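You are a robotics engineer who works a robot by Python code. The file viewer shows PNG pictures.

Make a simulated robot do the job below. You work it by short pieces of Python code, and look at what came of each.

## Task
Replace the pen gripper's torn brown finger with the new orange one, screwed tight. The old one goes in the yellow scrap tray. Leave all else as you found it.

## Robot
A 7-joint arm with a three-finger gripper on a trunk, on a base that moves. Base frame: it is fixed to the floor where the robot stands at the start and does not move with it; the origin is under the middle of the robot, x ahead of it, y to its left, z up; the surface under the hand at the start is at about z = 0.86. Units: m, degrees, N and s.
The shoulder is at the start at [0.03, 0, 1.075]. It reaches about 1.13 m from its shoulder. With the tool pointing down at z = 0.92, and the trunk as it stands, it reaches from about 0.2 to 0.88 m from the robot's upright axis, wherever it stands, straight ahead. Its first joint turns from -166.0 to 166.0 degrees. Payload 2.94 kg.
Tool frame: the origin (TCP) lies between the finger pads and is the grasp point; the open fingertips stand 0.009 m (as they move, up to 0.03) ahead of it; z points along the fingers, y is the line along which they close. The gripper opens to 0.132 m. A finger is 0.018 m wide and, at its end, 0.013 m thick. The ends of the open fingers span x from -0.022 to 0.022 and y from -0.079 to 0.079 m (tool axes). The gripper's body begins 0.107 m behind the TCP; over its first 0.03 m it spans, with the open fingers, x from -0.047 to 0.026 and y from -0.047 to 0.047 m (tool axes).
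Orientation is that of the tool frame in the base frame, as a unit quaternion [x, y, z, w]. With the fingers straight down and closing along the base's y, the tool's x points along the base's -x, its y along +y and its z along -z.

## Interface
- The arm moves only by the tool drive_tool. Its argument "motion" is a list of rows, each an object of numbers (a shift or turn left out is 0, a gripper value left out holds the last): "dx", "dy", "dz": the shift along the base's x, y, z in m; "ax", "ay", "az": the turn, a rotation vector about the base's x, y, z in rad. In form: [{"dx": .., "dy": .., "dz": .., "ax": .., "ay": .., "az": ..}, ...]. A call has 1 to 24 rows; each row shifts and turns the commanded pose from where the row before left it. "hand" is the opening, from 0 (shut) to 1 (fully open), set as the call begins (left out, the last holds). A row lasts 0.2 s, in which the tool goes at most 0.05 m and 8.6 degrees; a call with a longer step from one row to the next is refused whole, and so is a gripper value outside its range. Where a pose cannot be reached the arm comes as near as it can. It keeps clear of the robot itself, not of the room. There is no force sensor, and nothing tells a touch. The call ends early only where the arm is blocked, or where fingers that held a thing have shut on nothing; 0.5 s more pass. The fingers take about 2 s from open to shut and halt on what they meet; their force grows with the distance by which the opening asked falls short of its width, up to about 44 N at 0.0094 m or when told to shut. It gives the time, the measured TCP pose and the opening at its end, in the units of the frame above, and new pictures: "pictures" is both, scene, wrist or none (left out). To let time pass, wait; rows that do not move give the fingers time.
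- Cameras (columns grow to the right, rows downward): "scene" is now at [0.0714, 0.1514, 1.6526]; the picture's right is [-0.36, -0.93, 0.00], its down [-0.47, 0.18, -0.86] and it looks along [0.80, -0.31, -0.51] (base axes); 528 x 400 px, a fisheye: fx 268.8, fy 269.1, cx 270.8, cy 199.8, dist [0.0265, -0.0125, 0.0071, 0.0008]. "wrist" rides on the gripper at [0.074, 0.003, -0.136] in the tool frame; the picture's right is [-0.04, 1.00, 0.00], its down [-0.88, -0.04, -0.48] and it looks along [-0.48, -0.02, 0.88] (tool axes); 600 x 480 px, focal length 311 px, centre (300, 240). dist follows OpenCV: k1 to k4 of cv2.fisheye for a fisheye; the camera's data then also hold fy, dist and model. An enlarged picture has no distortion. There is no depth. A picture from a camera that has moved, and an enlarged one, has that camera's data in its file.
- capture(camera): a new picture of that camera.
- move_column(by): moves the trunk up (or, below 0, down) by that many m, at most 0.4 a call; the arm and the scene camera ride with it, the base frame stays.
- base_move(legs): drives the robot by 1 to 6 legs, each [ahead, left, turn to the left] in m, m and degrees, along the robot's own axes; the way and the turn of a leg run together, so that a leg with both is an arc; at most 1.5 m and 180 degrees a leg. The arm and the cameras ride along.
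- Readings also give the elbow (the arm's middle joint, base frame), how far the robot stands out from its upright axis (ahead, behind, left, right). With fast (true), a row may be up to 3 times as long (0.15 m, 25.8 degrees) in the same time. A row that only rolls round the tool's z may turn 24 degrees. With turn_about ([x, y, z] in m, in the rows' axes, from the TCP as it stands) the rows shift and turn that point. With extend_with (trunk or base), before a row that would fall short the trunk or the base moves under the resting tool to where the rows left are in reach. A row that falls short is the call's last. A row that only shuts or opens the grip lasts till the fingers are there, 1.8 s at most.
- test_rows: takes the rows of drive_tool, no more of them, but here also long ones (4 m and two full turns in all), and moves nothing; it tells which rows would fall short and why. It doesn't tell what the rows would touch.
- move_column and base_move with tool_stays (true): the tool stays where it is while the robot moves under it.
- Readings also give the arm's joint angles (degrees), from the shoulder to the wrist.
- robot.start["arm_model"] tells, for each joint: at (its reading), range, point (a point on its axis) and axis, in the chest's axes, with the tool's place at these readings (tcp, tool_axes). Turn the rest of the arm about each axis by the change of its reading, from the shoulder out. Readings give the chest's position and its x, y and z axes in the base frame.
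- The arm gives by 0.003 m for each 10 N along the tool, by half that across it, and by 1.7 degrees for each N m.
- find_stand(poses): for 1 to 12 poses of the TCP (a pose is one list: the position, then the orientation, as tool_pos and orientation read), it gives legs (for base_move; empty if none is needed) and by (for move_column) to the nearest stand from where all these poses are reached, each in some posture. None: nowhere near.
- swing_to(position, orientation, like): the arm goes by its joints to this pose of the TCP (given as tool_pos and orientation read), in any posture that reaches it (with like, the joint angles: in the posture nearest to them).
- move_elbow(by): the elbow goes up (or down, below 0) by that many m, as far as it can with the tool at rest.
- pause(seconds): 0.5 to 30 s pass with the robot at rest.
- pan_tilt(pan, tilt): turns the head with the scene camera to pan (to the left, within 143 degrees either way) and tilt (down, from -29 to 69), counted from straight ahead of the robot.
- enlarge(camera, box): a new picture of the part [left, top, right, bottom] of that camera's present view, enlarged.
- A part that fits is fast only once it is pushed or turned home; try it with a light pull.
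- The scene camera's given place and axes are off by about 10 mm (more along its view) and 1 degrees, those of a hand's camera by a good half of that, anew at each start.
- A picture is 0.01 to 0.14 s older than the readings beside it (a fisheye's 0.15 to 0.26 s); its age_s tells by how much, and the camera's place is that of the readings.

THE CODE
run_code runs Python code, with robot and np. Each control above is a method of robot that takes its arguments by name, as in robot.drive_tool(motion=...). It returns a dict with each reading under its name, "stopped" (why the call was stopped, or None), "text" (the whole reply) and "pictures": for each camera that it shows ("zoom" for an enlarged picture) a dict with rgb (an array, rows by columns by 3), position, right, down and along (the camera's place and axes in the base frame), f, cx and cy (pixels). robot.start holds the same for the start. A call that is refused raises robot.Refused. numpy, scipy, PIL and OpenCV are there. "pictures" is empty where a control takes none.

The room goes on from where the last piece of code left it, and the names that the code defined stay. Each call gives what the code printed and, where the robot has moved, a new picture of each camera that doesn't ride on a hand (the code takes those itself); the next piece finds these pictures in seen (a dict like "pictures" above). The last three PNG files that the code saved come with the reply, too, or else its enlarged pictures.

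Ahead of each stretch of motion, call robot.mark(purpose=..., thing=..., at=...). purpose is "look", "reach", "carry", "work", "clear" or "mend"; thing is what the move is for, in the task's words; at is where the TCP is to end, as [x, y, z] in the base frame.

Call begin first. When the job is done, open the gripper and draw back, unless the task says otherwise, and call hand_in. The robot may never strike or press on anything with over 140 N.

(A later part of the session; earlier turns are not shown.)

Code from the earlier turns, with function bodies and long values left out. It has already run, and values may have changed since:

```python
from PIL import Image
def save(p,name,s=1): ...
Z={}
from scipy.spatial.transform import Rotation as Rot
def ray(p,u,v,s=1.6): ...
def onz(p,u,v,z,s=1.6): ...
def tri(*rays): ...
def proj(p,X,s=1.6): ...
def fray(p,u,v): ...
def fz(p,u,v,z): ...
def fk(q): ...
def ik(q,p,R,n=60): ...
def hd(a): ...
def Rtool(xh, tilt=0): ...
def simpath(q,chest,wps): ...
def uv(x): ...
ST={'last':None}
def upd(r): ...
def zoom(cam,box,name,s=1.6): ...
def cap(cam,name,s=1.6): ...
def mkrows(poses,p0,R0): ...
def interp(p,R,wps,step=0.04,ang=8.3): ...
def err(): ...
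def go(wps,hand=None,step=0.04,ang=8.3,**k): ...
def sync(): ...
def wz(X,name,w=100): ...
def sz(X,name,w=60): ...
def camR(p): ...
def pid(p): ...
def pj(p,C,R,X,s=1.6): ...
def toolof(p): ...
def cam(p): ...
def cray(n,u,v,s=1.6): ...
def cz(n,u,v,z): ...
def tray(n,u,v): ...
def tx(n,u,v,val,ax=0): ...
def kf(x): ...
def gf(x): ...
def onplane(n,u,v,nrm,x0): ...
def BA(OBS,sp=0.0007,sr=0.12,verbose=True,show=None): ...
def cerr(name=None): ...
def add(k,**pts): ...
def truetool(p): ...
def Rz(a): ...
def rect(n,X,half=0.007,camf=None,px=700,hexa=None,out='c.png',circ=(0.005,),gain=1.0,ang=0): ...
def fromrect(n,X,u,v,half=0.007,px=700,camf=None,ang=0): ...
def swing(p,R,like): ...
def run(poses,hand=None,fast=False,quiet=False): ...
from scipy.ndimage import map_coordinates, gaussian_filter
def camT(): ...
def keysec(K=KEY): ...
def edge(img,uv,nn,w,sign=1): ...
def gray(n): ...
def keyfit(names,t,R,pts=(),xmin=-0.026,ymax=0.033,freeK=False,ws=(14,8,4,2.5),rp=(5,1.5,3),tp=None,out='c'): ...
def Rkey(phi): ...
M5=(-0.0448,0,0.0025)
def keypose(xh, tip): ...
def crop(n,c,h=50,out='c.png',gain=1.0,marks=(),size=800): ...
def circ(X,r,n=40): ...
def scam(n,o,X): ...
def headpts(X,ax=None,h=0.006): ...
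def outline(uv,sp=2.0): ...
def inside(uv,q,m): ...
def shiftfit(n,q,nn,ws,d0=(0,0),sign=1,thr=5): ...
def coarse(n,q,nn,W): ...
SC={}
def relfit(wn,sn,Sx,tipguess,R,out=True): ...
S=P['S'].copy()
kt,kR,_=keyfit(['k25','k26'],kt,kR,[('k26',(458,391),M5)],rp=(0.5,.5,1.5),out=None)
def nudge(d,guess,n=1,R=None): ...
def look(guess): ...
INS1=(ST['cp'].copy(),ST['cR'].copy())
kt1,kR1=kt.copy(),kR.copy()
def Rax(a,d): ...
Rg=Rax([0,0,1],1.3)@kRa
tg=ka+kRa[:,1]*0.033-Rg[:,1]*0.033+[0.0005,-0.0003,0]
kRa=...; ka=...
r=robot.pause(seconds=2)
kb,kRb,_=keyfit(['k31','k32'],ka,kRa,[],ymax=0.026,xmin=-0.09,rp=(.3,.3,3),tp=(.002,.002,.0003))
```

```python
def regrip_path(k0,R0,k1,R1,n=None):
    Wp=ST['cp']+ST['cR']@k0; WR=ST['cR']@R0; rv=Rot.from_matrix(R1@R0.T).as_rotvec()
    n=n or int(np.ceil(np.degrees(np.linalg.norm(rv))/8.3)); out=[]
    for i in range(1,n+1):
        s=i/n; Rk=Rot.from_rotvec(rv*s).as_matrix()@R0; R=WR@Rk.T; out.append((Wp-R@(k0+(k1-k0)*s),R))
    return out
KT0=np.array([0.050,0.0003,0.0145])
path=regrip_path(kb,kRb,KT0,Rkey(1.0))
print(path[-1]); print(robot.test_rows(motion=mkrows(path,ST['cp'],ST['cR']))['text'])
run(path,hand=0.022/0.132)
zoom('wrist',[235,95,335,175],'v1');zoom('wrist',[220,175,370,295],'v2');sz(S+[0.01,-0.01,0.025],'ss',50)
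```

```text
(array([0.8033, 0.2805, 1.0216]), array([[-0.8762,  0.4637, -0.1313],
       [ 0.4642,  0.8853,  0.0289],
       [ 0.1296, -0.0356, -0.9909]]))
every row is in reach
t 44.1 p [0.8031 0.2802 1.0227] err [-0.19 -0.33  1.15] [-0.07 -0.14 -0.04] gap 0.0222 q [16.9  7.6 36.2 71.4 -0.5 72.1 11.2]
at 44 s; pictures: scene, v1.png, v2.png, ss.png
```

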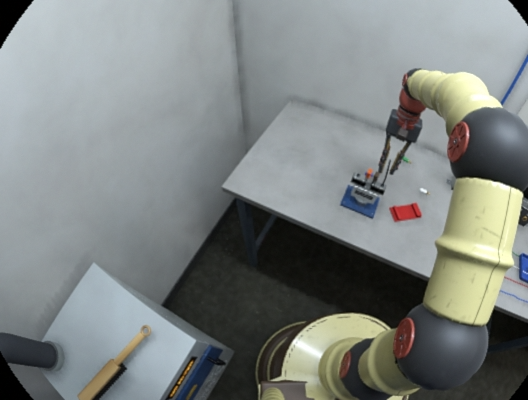

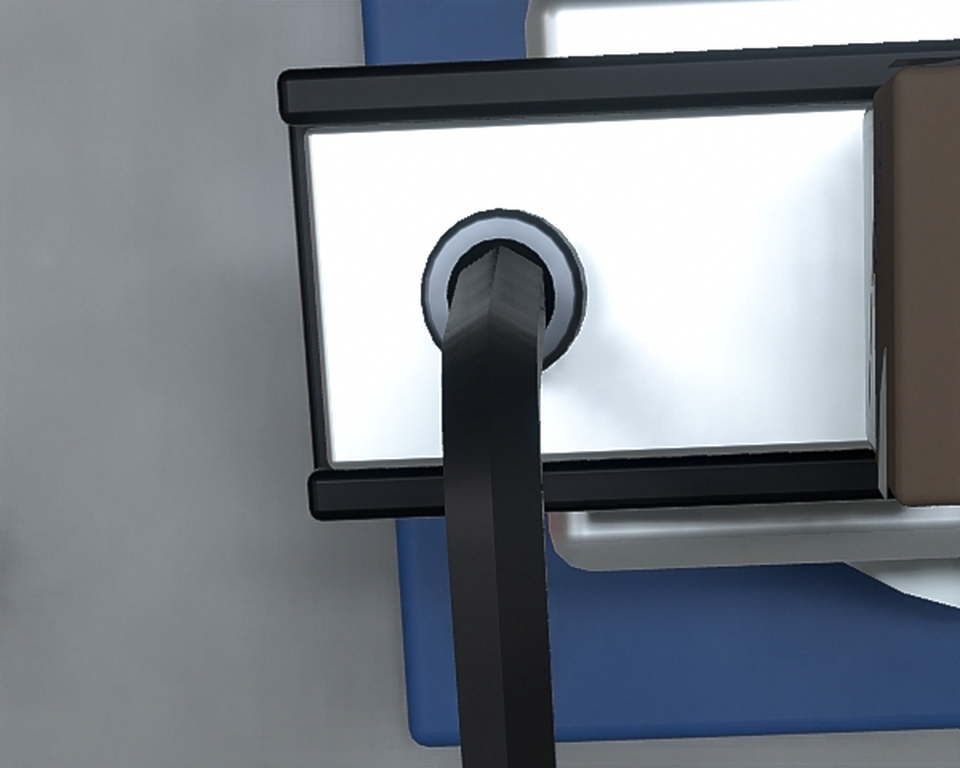

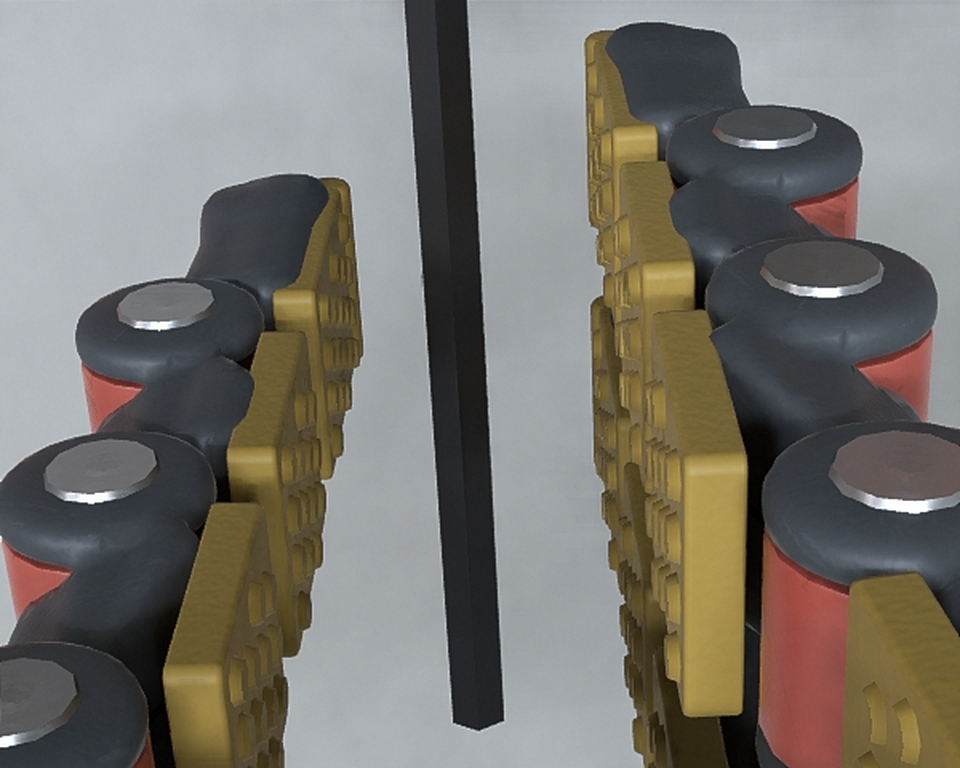

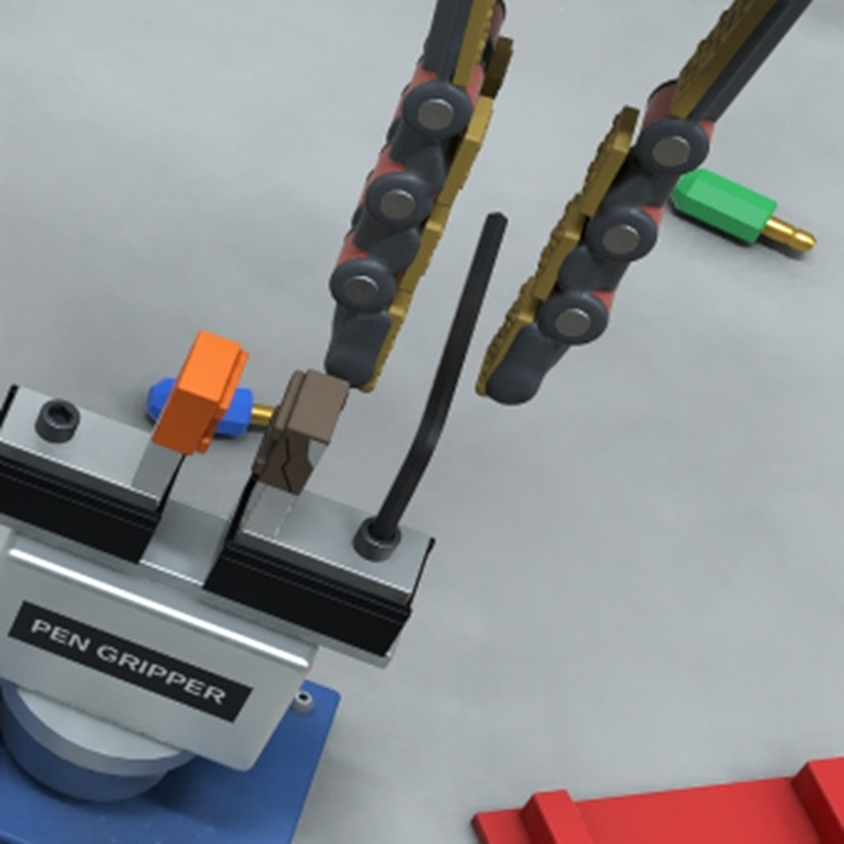

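```python
MEND=(-0.092,-0.002887,0)
kc,kRc,_=keyfit(['v1','v2'],KT0+[0,-0.001,0],Rkey(0),[('v2',(479,730),MEND),('v1',(500,246),(0.002887,0.030,0))],ymax=0.002,xmin=-0.09,rp=(3,.5,3),tp=(.002,.002,.001))
print(tx('v1',503,291,kc[2]+0.0297,2))
```

```text
key corner [49.235  -1.3996 16.3194] tip [49.3417 -1.4292 49.3192] x [ 1.      0.0014 -0.0032] y [ 0.0032 -0.0009  1.    ] angle from z 0.05 med px 0.03 sd [0.21 0.03 0.59] [0.1  0.53 0.03] 
[ 0.0497 -0.0014  0.046 ]
at 44 s; pictures: c0.png, c1.png
```

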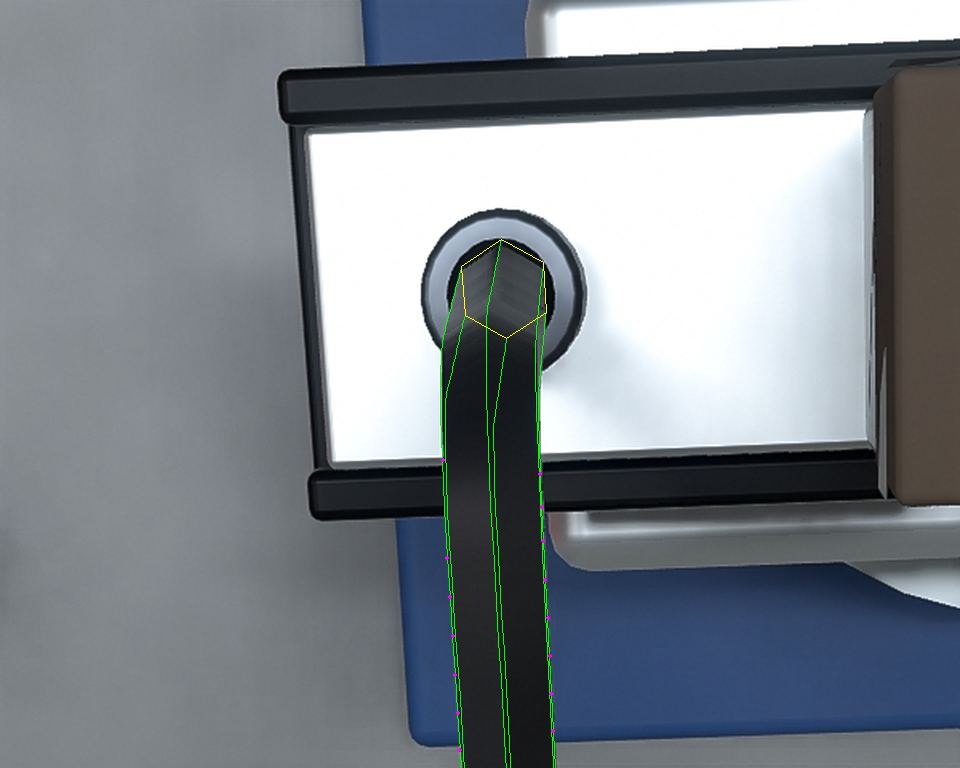

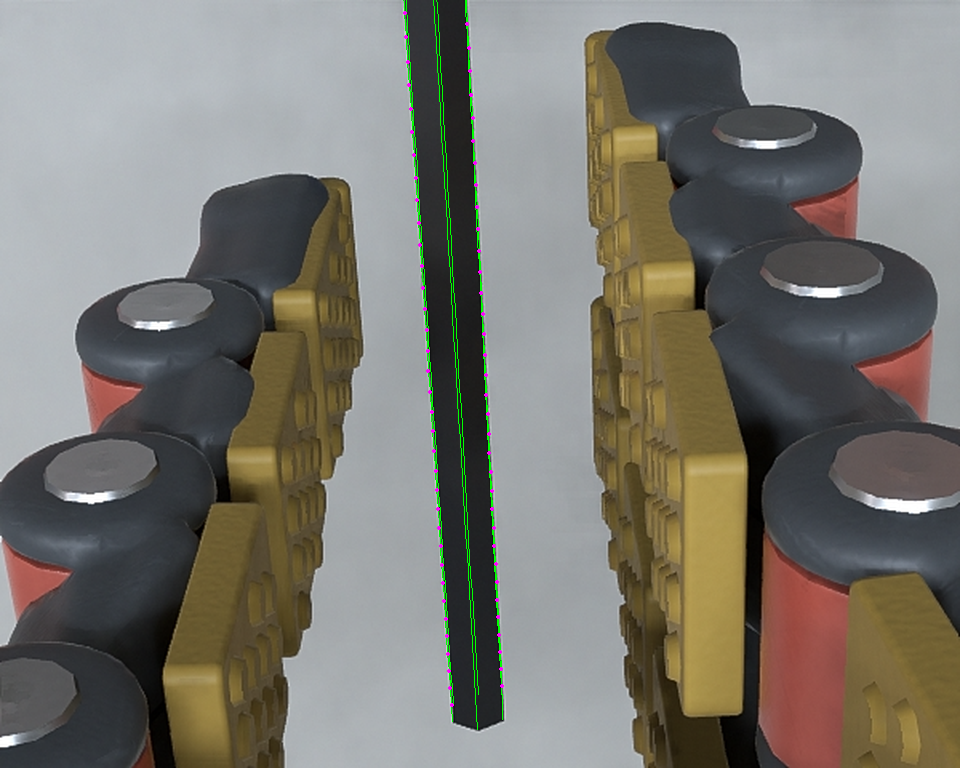

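```python
go([(ST['cp']+ST['cR']@np.array([0,-0.0014,0.0015]),ST['cR'])],hand=0.012/0.132,step=0.0012)
r=robot.drive_tool(motion=[{},{}],hand=0.0);upd(r);print(r['time'],ST['gap'],err(),r['stopped'])
zoom('wrist',[235,95,335,175],'v1');zoom('wrist',[220,175,370,295],'v2');sz(S+[0.0,-0.0,0.015],'ss',50)
```

```text
t 45.2 p [0.8032 0.2798 1.0194] err [ 0.76  0.46 -0.71] [ 0.05 -0.17  0.06] gap 0.012 q [17.   7.7 36.3 71.4 -0.5 72.  11.2]
46.6 0.0043 (array([1.26, 0.96, 1.29]), array([ 0.05, -0.17,  0.06])) None
at 47 s; pictures: scene, v1.png, v2.png, ss.png
```

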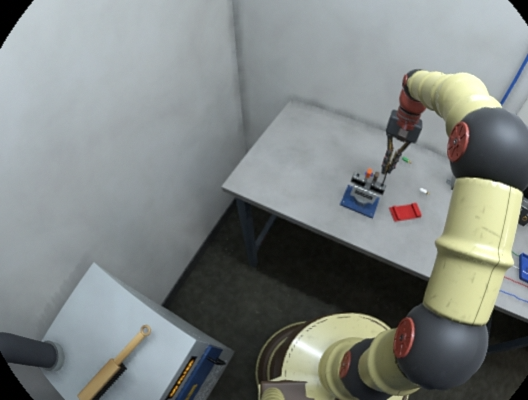

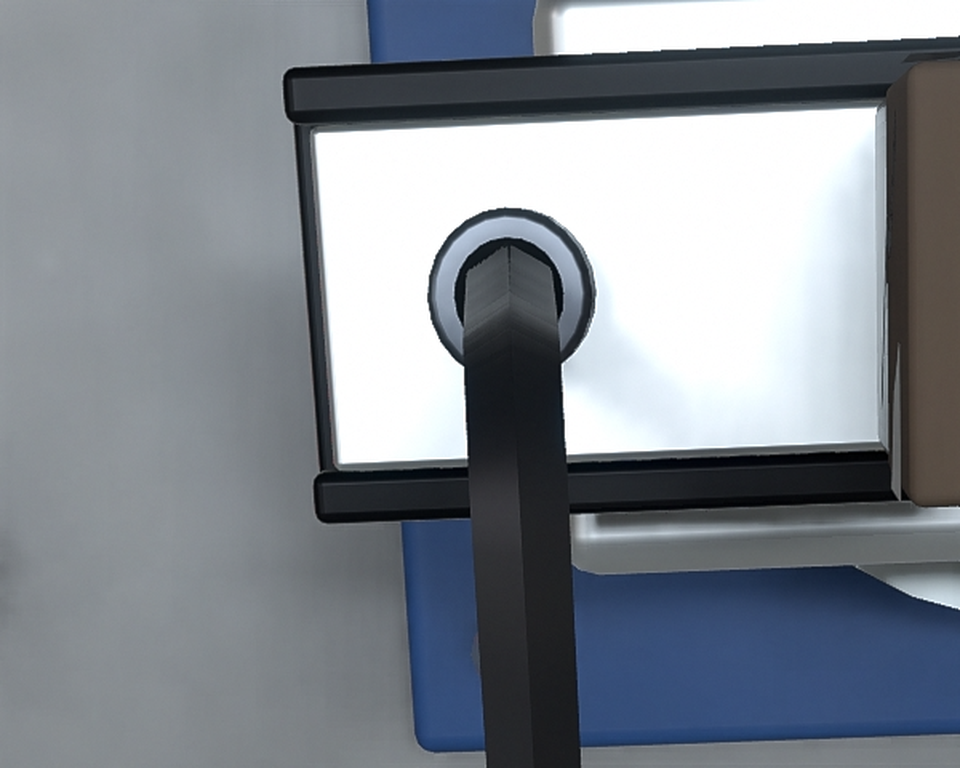

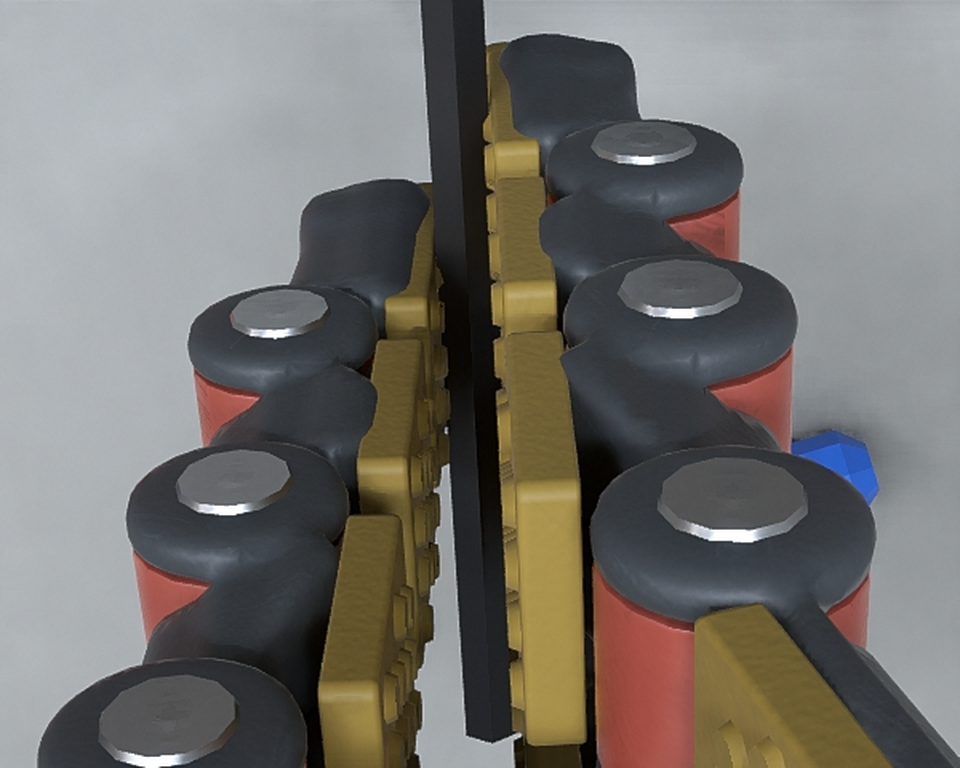

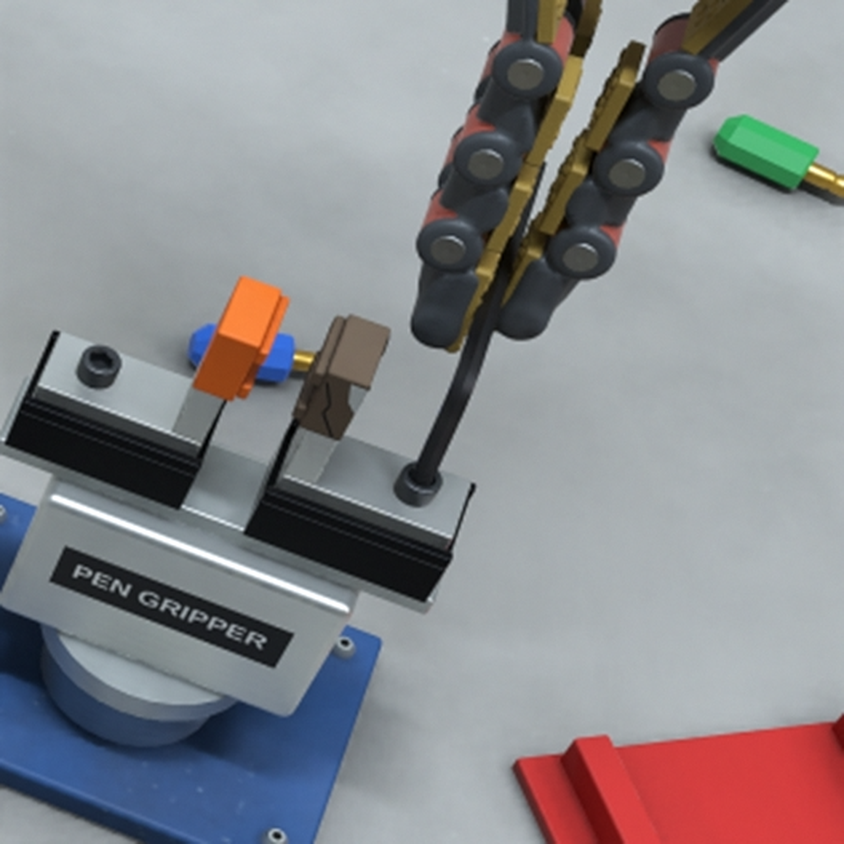

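```python
kt,kR,_=keyfit(['v1','v2'],kc+[0,0.0012,-0.0015],Rkey(1),[('v2',(493,742),MEND),('v1',(508,244),(0.002887,0.030,0))],ymax=0.002,xmin=-0.028,rp=(3,.5,3),tp=(.002,.002,.001))
print('cmd tip',ST['cp']+ST['cR']@(kt+kR[:,1]*0.033)-S,'first',INS1[0]+INS1[1]@(kt1+kR1[:,1]*0.033)-S)
W=ST['cR']@kR;print(W,np.degrees(np.arctan2(W[1,0],W[0,0])))
crop('v1',(510,300),110,'c2.png',2.0)
```

```text
key corner [49.7605  0.027  14.1165] tip [49.7078 -0.9505 47.102 ] x [1.     0.0015 0.0016] y [-0.0016 -0.0296  0.9996] angle from z 1.7 med px 0.05 sd [0.2  0.03 0.55] [0.1  0.5  0.06] 
cmd tip [-0.0022 -0.0007 -0.0032] first [-0.0003  0.0014 -0.003 ]
[[-0.8757 -0.1435 -0.461 ]
 [ 0.4656  0.002  -0.885 ]
 [ 0.1279 -0.9896  0.0651]] 152.00404388957625
at 47 s; pictures: c0.png, c1.png, c2.png
```

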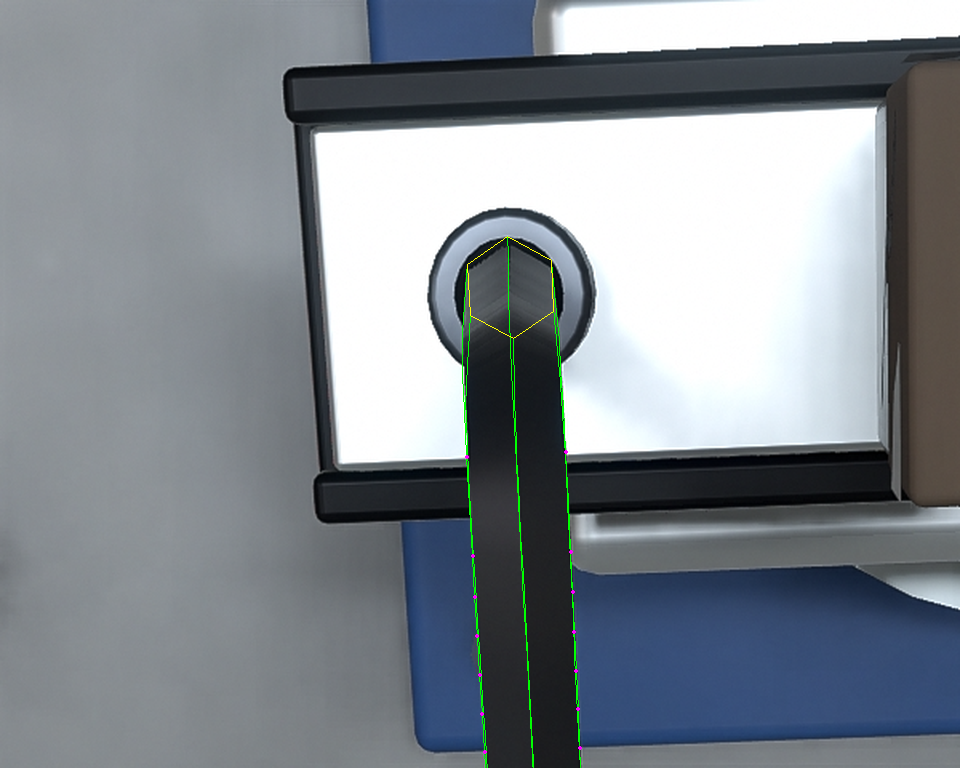

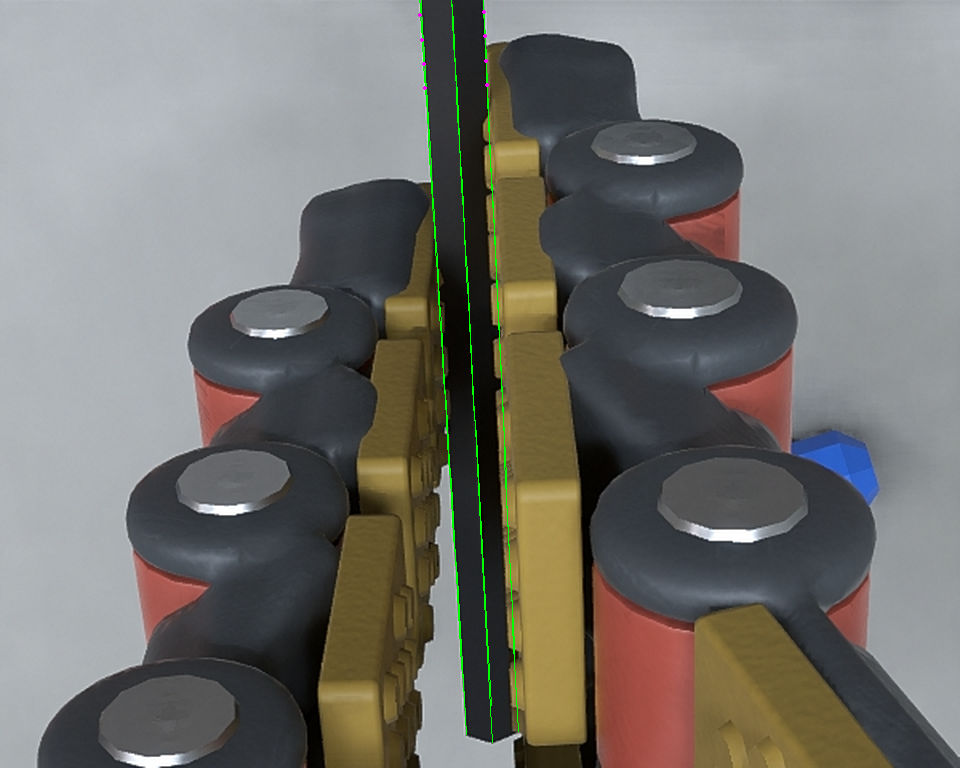

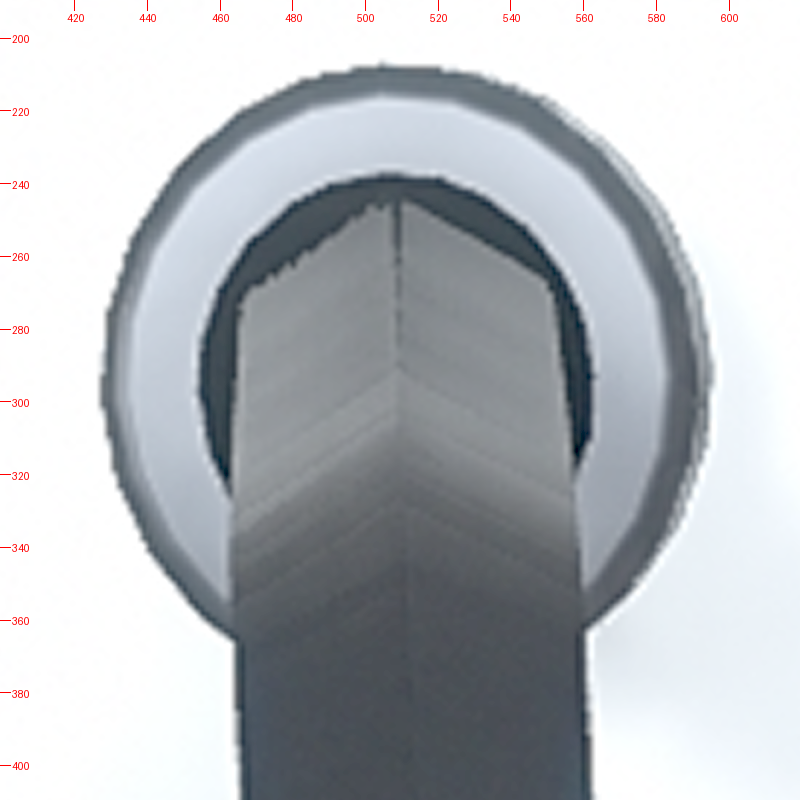

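```python
def ctip(): return ST['cp']+ST['cR']@(kt+kR[:,1]*0.033)
def cxh(): W=ST['cR']@kR; return np.degrees(np.arctan2(W[1,0],W[0,0]))
def tippath(t0,R0,t1,R1,n):
    rv=Rot.from_matrix(R1@R0.T).as_rotvec();out=[]
    for i in range(1,n+1):
        R=Rot.from_rotvec(rv*i/n).as_matrix()@R0; out.append((t0+(t1-t0)*i/n-R@(kt+kR[:,1]*0.033),R))
    return out
AXIS=S+[-0.0016,-0.0003,-0.0032]
robot.mark(purpose='work',thing='screw of the brown finger, undone with the hex key',at=list(map(float,keypose(180,AXIS)[0])))
path=tippath(ctip(),ST['cR'],AXIS,keypose(152.7,AXIS)[1],4)+[keypose(a,AXIS) for a in (154,156,158,160,162)]
run(path);cerr()
def vshots():
    zoom('wrist',[235,95,335,175],'v1');zoom('wrist',[220,175,370,295],'v2');sz(S+[0.0,-0.0,0.015],'ss',50)
vshots()
```

```text
t 48.9 p [0.8002 0.2885 1.0275] err [0.07 0.85 0.6 ] [-0.23 -0.14 -0.03] gap 0.0043 q [17.3  0.8 38.8 76.8  1.8 63.4  0.2]
cam-derived err [ 1.26 -0.08  0.47] [-0.19 -0.04  0.  ]
at 49 s; pictures: scene, v1.png, v2.png, ss.png
```

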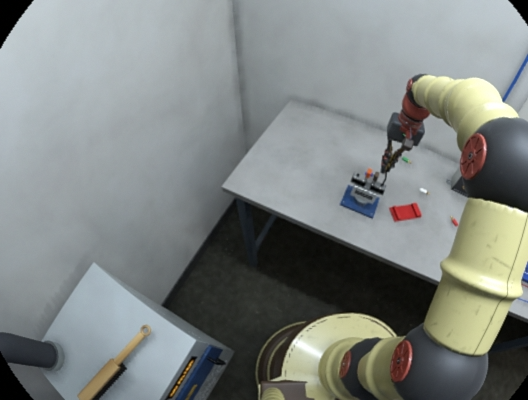

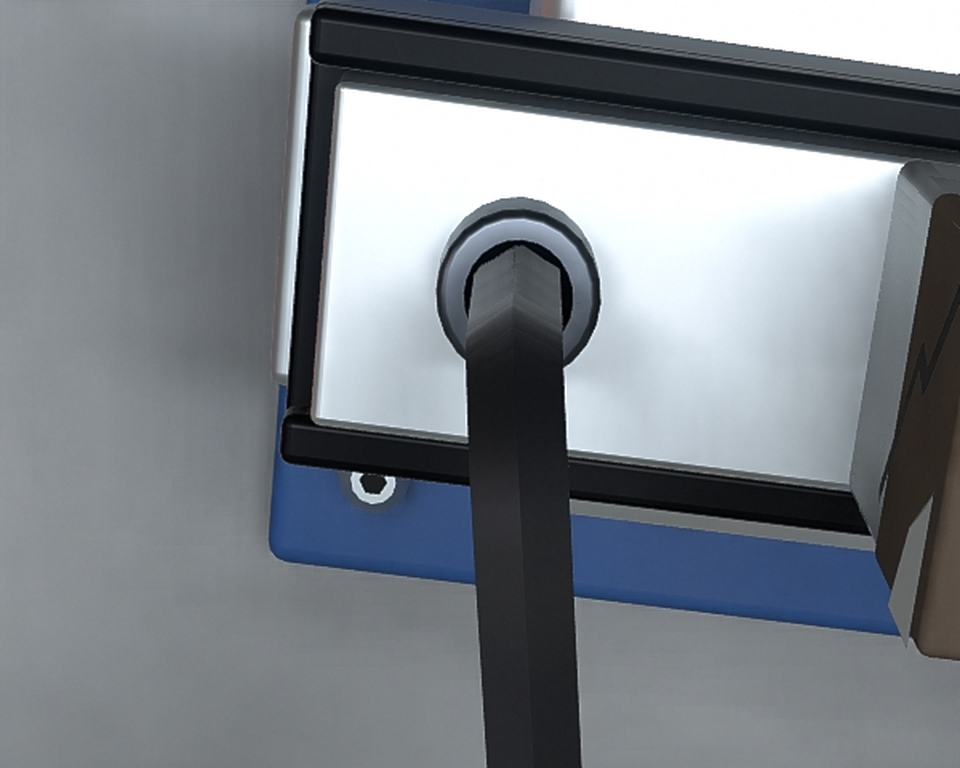

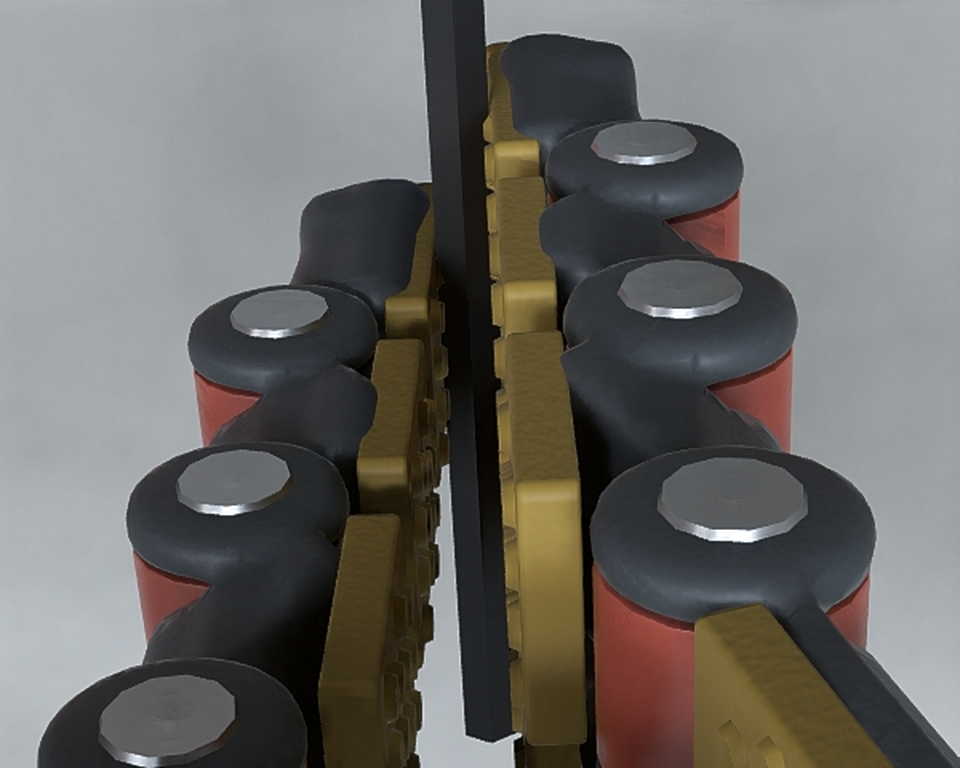

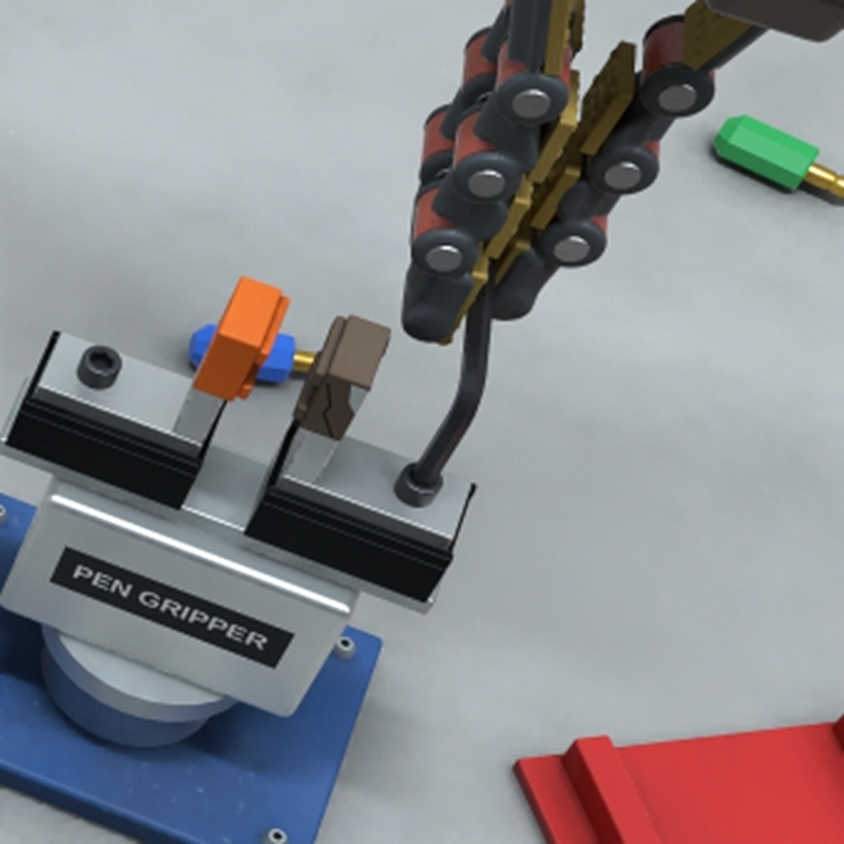

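```python
run([keypose(a,AXIS) for a in (164,166,168,170)]);cerr();vshots()
```

```text
t 49.9 p [0.8012 0.2939 1.0274] err [-0.66 -0.47  0.5 ] [-0.   -0.29 -0.07] gap 0.0043 q [16.7  0.8 38.7 76.9  2.  63.4 -7.4]
cam-derived err [0.78 0.26 0.74] [-0.08 -0.29  0.04]
at 50 s; pictures: scene, v1.png, v2.png, ss.png
```

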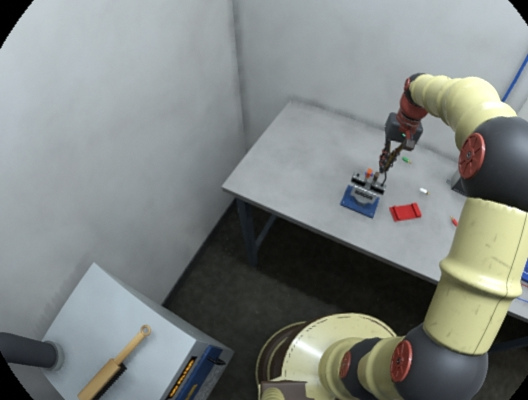

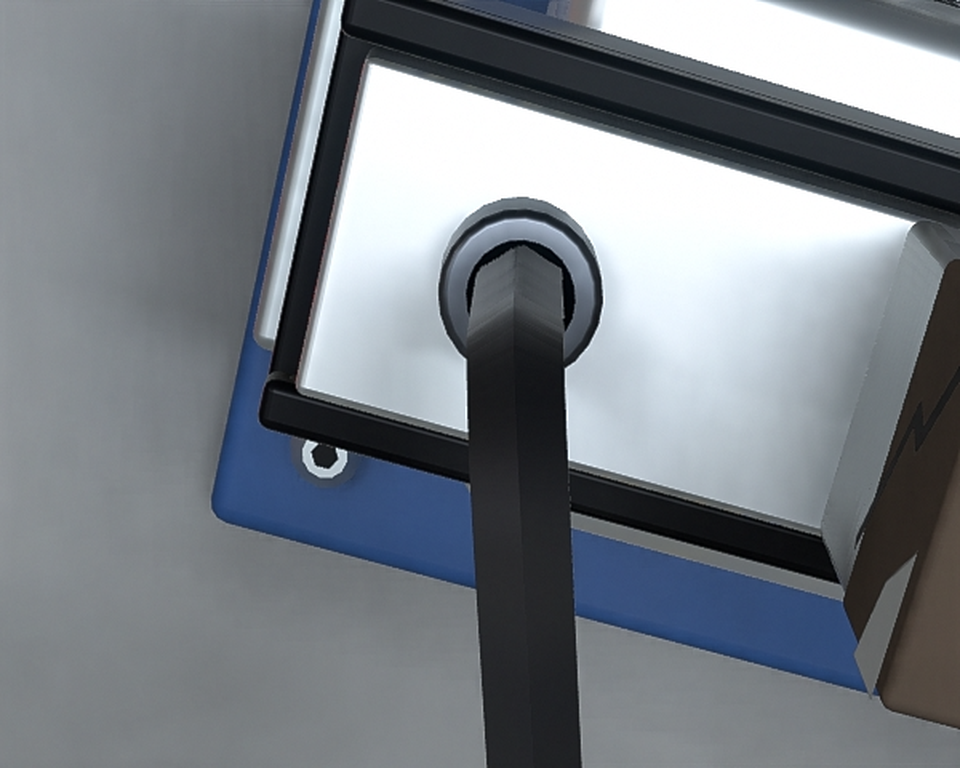

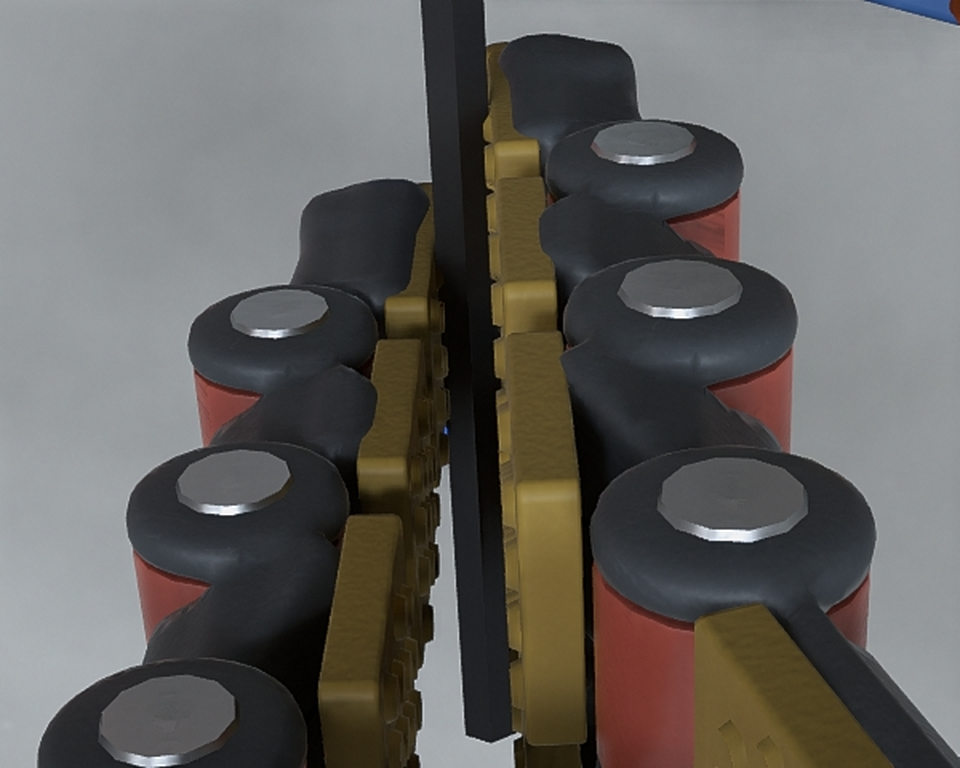

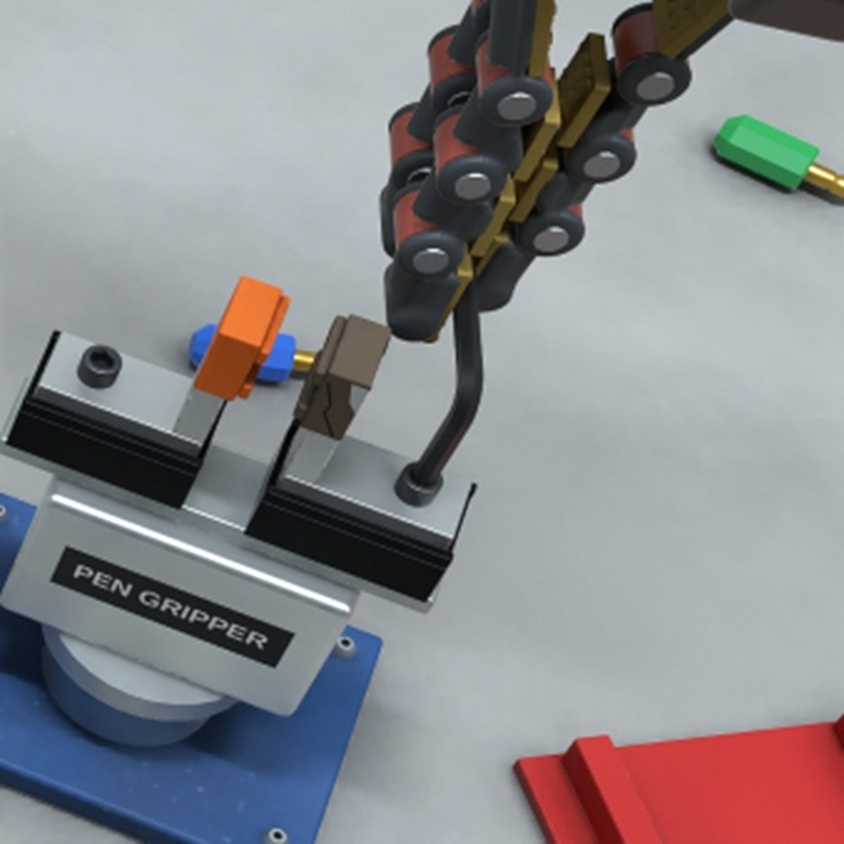

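```python
kt,kR,_=keyfit(['v1','v2'],kt,Rkey(0.8),[('v2',(492,742),MEND),('v1',(519,246),(0.002887,0.030,0))],ymax=0.002,xmin=-0.028,rp=(3,.1,3),tp=(.002,.002,.0002),out=None)
print(ctip()-S)
AXIS=ctip()
path=[keypose(a,AXIS) for a in (174,178,181,181)]+[keypose(180.5,AXIS+[0,0,z]) for z in (0.002,0.0045,0.007)]
run(path)
up=AXIS+[0,0,0.007]
robot.mark(purpose='carry',thing='hex key, set anew in the screw',at=list(map(float,keypose(0,AXIS)[0])))
N=22
run([keypose(180.5*(1-i/N),up-hd(0)*0.006*i/N) for i in range(1,N+1)]);cerr();vshots()
```

```text
key corner [49.564   0.0978 14.1729] tip [49.5733 -0.259  47.171 ] x [ 1.      0.0025 -0.0003] y [ 0.0003 -0.0108  0.9999] angle from z 0.62 med px 0.03 sd [0.07 0.02 0.15] [0.11 0.1  0.06] 
[-0.0013  0.0004 -0.0032]
t 52.5 p [0.8016 0.3042 1.0332] err [-1.11 -0.15 -0.81] [ 0.07 -0.1   0.16] gap 0.0043 q [ 15.3   0.6  38.3  77.    0.8  64.2 -16.3]
t 57.4 p [0.6972 0.3046 1.0336] err [-0.39  0.43 -0.41] [-0.07  0.1  -0.03] gap 0.0043 q [ 17.8 -13.4  40.   93.2  -0.7  59.9 162.7]
cam-derived err [-0.42  0.99  0.09] [0.03 0.08 0.05]
at 57 s; pictures: scene, v1.png, v2.png, ss.png
```

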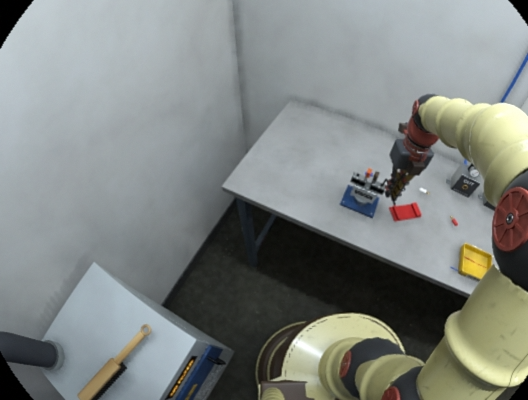

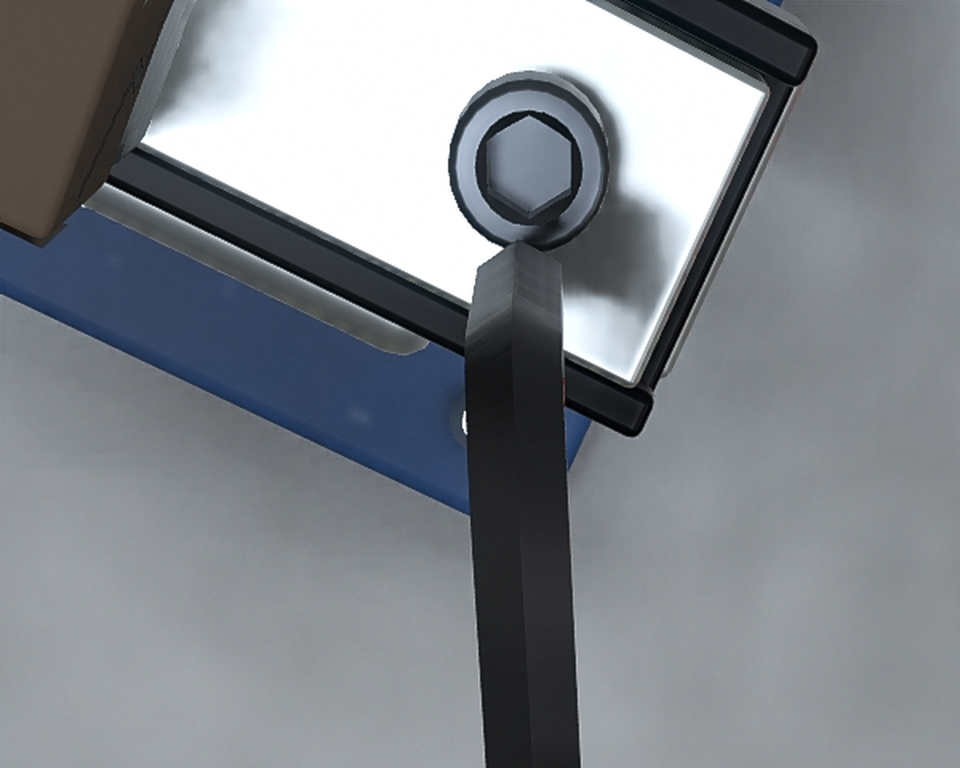

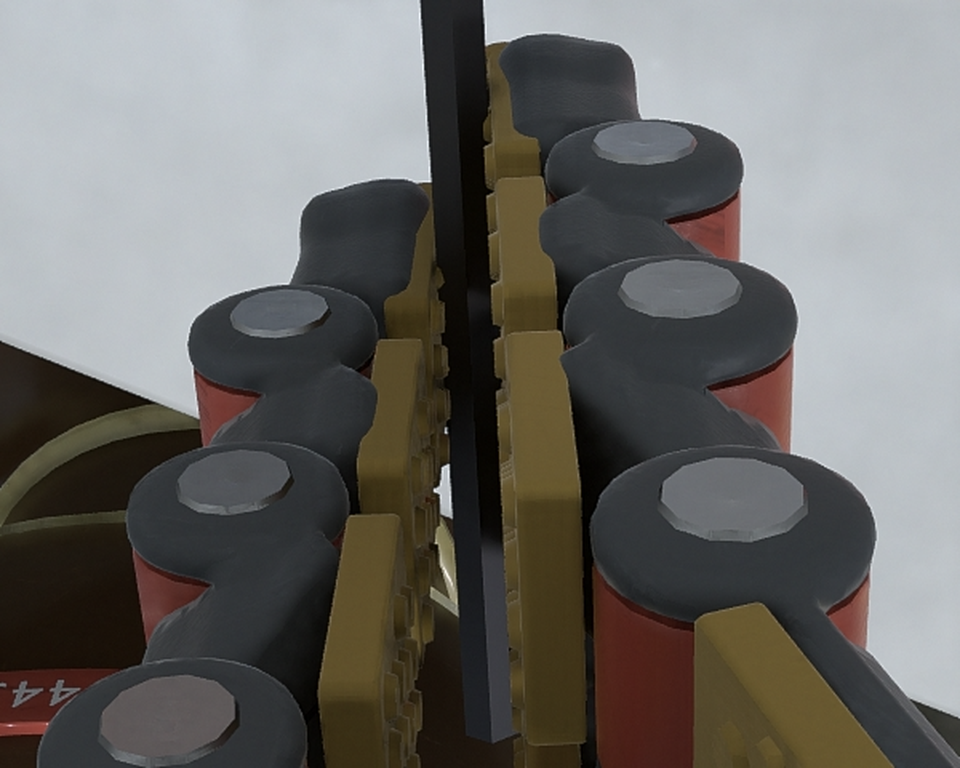

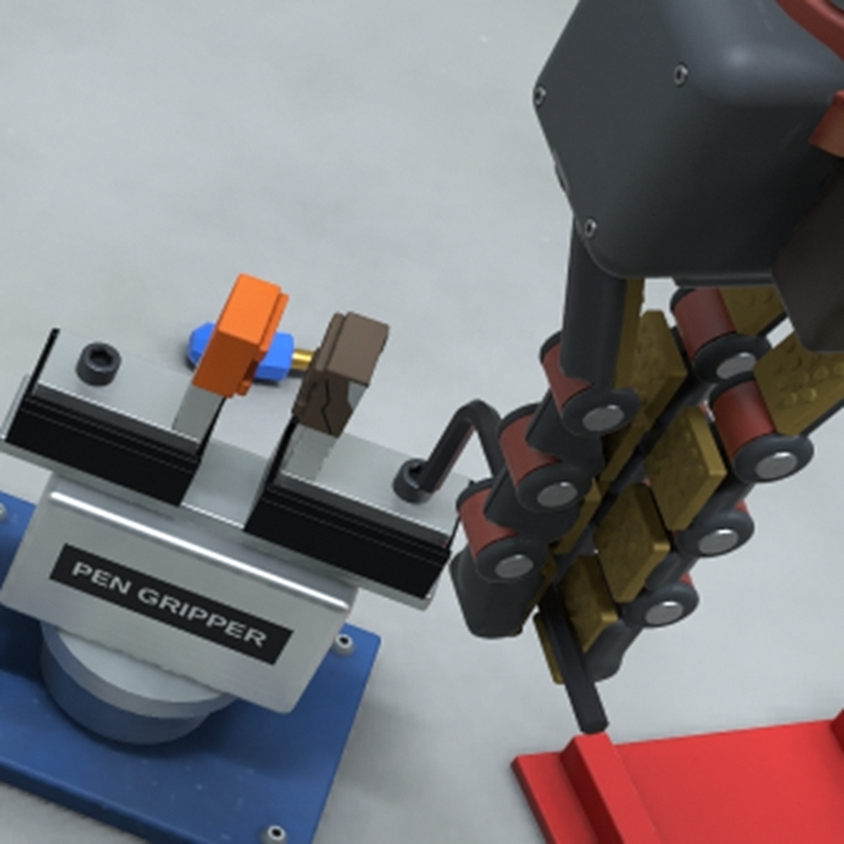

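```python
import os
FH=62.6; S2=S+0.080*hd(FH)
def ringfit(n,Xg,ax,occ=True,W=24):
    # centre of the head's top in the tool frame, at the height of the guess Xg; ax = up axis in tool frame
    C,Rc=camT();p=Z[n];f=lambda X:pj(p,C,Rc,X,1);Ra=Rot.align_vectors([ax],[[0,0,1]])[0].as_matrix()
    qi,ni=outline(f(Xg+circ(np.zeros(3),0.0032)@Ra.T));qo,no=outline(f(Xg+headpts(np.zeros(3))@Ra.T))
    q=np.vstack([qi,qo]);nn=np.vstack([ni,no]);ku=f(kt+keysec()[2][30:].reshape(-1,3)@kR.T)
    vis=(lambda d,m:~inside(ku,q+d,m)) if occ else (lambda d,m:np.ones(len(q),bool))
    k=vis(0,8);d=coarse(n,q[k],nn[k],W);k=vis(d,4)
    x,e,m=shiftfit(n,q[k],nn[k],(3,2),d)
    u=(f(Xg)+x[:2]+.5)*1.6-.5;o,dd=tray(n,*u);X=o+dd*((Xg-o)@ax)/(dd@ax)
    return X,u,x[2],m,[(qi+x[:2]+.5)*1.6-.5,(qo+x[:2]+.5)*1.6-.5]
def hexphase(n,X,ax,R):
    C,Rc=camT();img=gray(n);an=np.arange(0,360,2.);v=0
    for r in (0.00265,0.00275,0.00285):
        uv=pj(Z[n],C,Rc,X-ax*0.0003+np.array([R.T@hd(a)*r for a in an]),1);v=v+map_coordinates(img,uv.T[::-1],order=1)
    return np.degrees(np.angle((v*np.exp(6j*np.radians(an))).sum()))/6
def sfit(n,hz,Sx=None,key=True,Sr=None):
    Sx=S if Sx is None else Sx; Sr=S2 if Sr is None else Sr
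    p=Z[n];C,Rc=p['position'],SC['rot']@camR(p);f=lambda X:pj(p,C,Rc,X,1);J=(f(Sx+[0,0,.001])-f(Sx));U_=lambda u:(u+.5)*1.6-.5
    q,nn=outline(f(headpts(Sr)),1);x2,_,_=shiftfit(n,q,nn,(3,2),coarse(n,q,nn,12));ref=x2[:2]-SC.get('d2',0)*(1 if Sr is S2 else -1)
    hu=f(headpts(Sx+[0,0,hz]));qh,nh=outline(hu,1);k=np.ones(len(qh),bool);marks=[];kz=None
    if key:
        cs,ts,Vs=keysec();tipw=ctip();tipw[:2]=Sx[:2];Wk=ST['cR']@kR;F=lambda X:f(tipw+(X-[0,0.033,0])@Wk.T)
        ku=F(Vs[47:].reshape(-1,3));k=~inside(ku,qh,3)
        qk,nk=outline(F(Vs[38:62].reshape(-1,3)),1);kk=(nk@J/np.linalg.norm(J)>0.25)&inside(F(Vs[40:50].reshape(-1,3)),qk,0.3)
        if kk.sum()>4:
            e,g=edge(gray(n),qk[kk]+ref,nk[kk],5);kz=np.median(((e-qk[kk]-ref)*nk[kk]).sum(1)/(nk[kk]@J))+(tipw[2]-Sx[2])*1e3;marks+=list(U_(e[::3]))
    xh,_,m=shiftfit(n,qh[k],nh[k],(3,2),ref);d=xh[:2]-ref
    marks.append(U_(qh+xh[:2]))
    return hz*1e3+d@J/(J@J),kz,d,marks,U_(f(Sx+[0,0,0.012])+ref)
ST_=sfit('s3',0,key=False);SC['d2']=-ST_[2];print(SC['d2'],sfit('s1',0,key=False)[0],sfit('g5',0,key=False)[0])
def two(a,b,out='rel.png'):
    ims=[]
    for args in (a,b): crop(*args[:3],'_t.png',1.6,args[3],size=600);ims.append(np.array(Image.open('_t.png')))
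    os.remove('_t.png');Image.fromarray(np.hstack(ims)).save(out)
BIAS=np.array([-0.0013,0.0004,0.0003])
def vlook(hz,Sx=None,Sr=None,out='rel.png',phase=False):
    Sx=S if Sx is None else Sx
    zoom('wrist',[235,95,335,175],'v1');sz(Sx+[0,0,0.015]+(0 if Sr is None else -0.03*hd(FH)),'ss',50);os.remove('v1.png');os.remove('ss.png')
    R=ST['cR'];ax=R.T@[0,0,1.];Xg=R.T@(Sx+[0,0,hz]+BIAS-ST['cp'])
    X,u,dr,m,mk=ringfit('v1',Xg,ax);off=R@(kt+kR[:,1]*0.033-X)
    h,kz,d,ms,c=sfit('ss',hz,Sx,True,Sr)
    C,Rc=camT();hx=pj(Z['v1'],C,Rc,kt+keysec()[2][-1][[4,5,0,1,2]]@kR.T)
    two(('v1',u,130,mk+[hx]),('ss',c,80,ms),out)
    print('  tip-socket mm',np.round(off*1e3,2),'px',np.round(u,1),'dr',round(dr,2),'fit',round(m,2),'| head up',round(h,2),'tip z',None if kz is None else round(kz,2),('phase',round(hexphase('v1',X,ax,R),1)) if phase else '')
    return off,X,h,kz
kt,kR,_=keyfit(['v1','v2'],kt,kR,[('v2',(492,742),MEND),('v1',(518,240),(0.002887,0.033,0)),('v1',(477,267),(0.001443,0.033,-0.0025*np.sign(kR[1,2])))],ymax=0.002,xmin=-0.028,rp=(3,.1,3),tp=(.002,.002,.0002),out=None)
off,X,h,kz=vlook(0.0001,phase=True)
```

```text
[-3.9092 -0.7975] -0.03944393911414792 0.04923246072638076
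key corner [49.5     0.0076 14.2353] tip [49.5167 -0.3862 47.2329] x [ 1.      0.0017 -0.0005] y [ 0.0005 -0.0119  0.9999] angle from z 0.68 med px 0.07 sd [0.07 0.02 0.15] [0.08 0.1  0.05] 
  tip-socket mm [-6.51  0.88  3.29] px [529.7 167.4] dr -0.39 fit 0.65 | head up 0.04 tip z 1.03 ('phase', np.float64(-2.8))
at 57 s; pictures: rel.png
```

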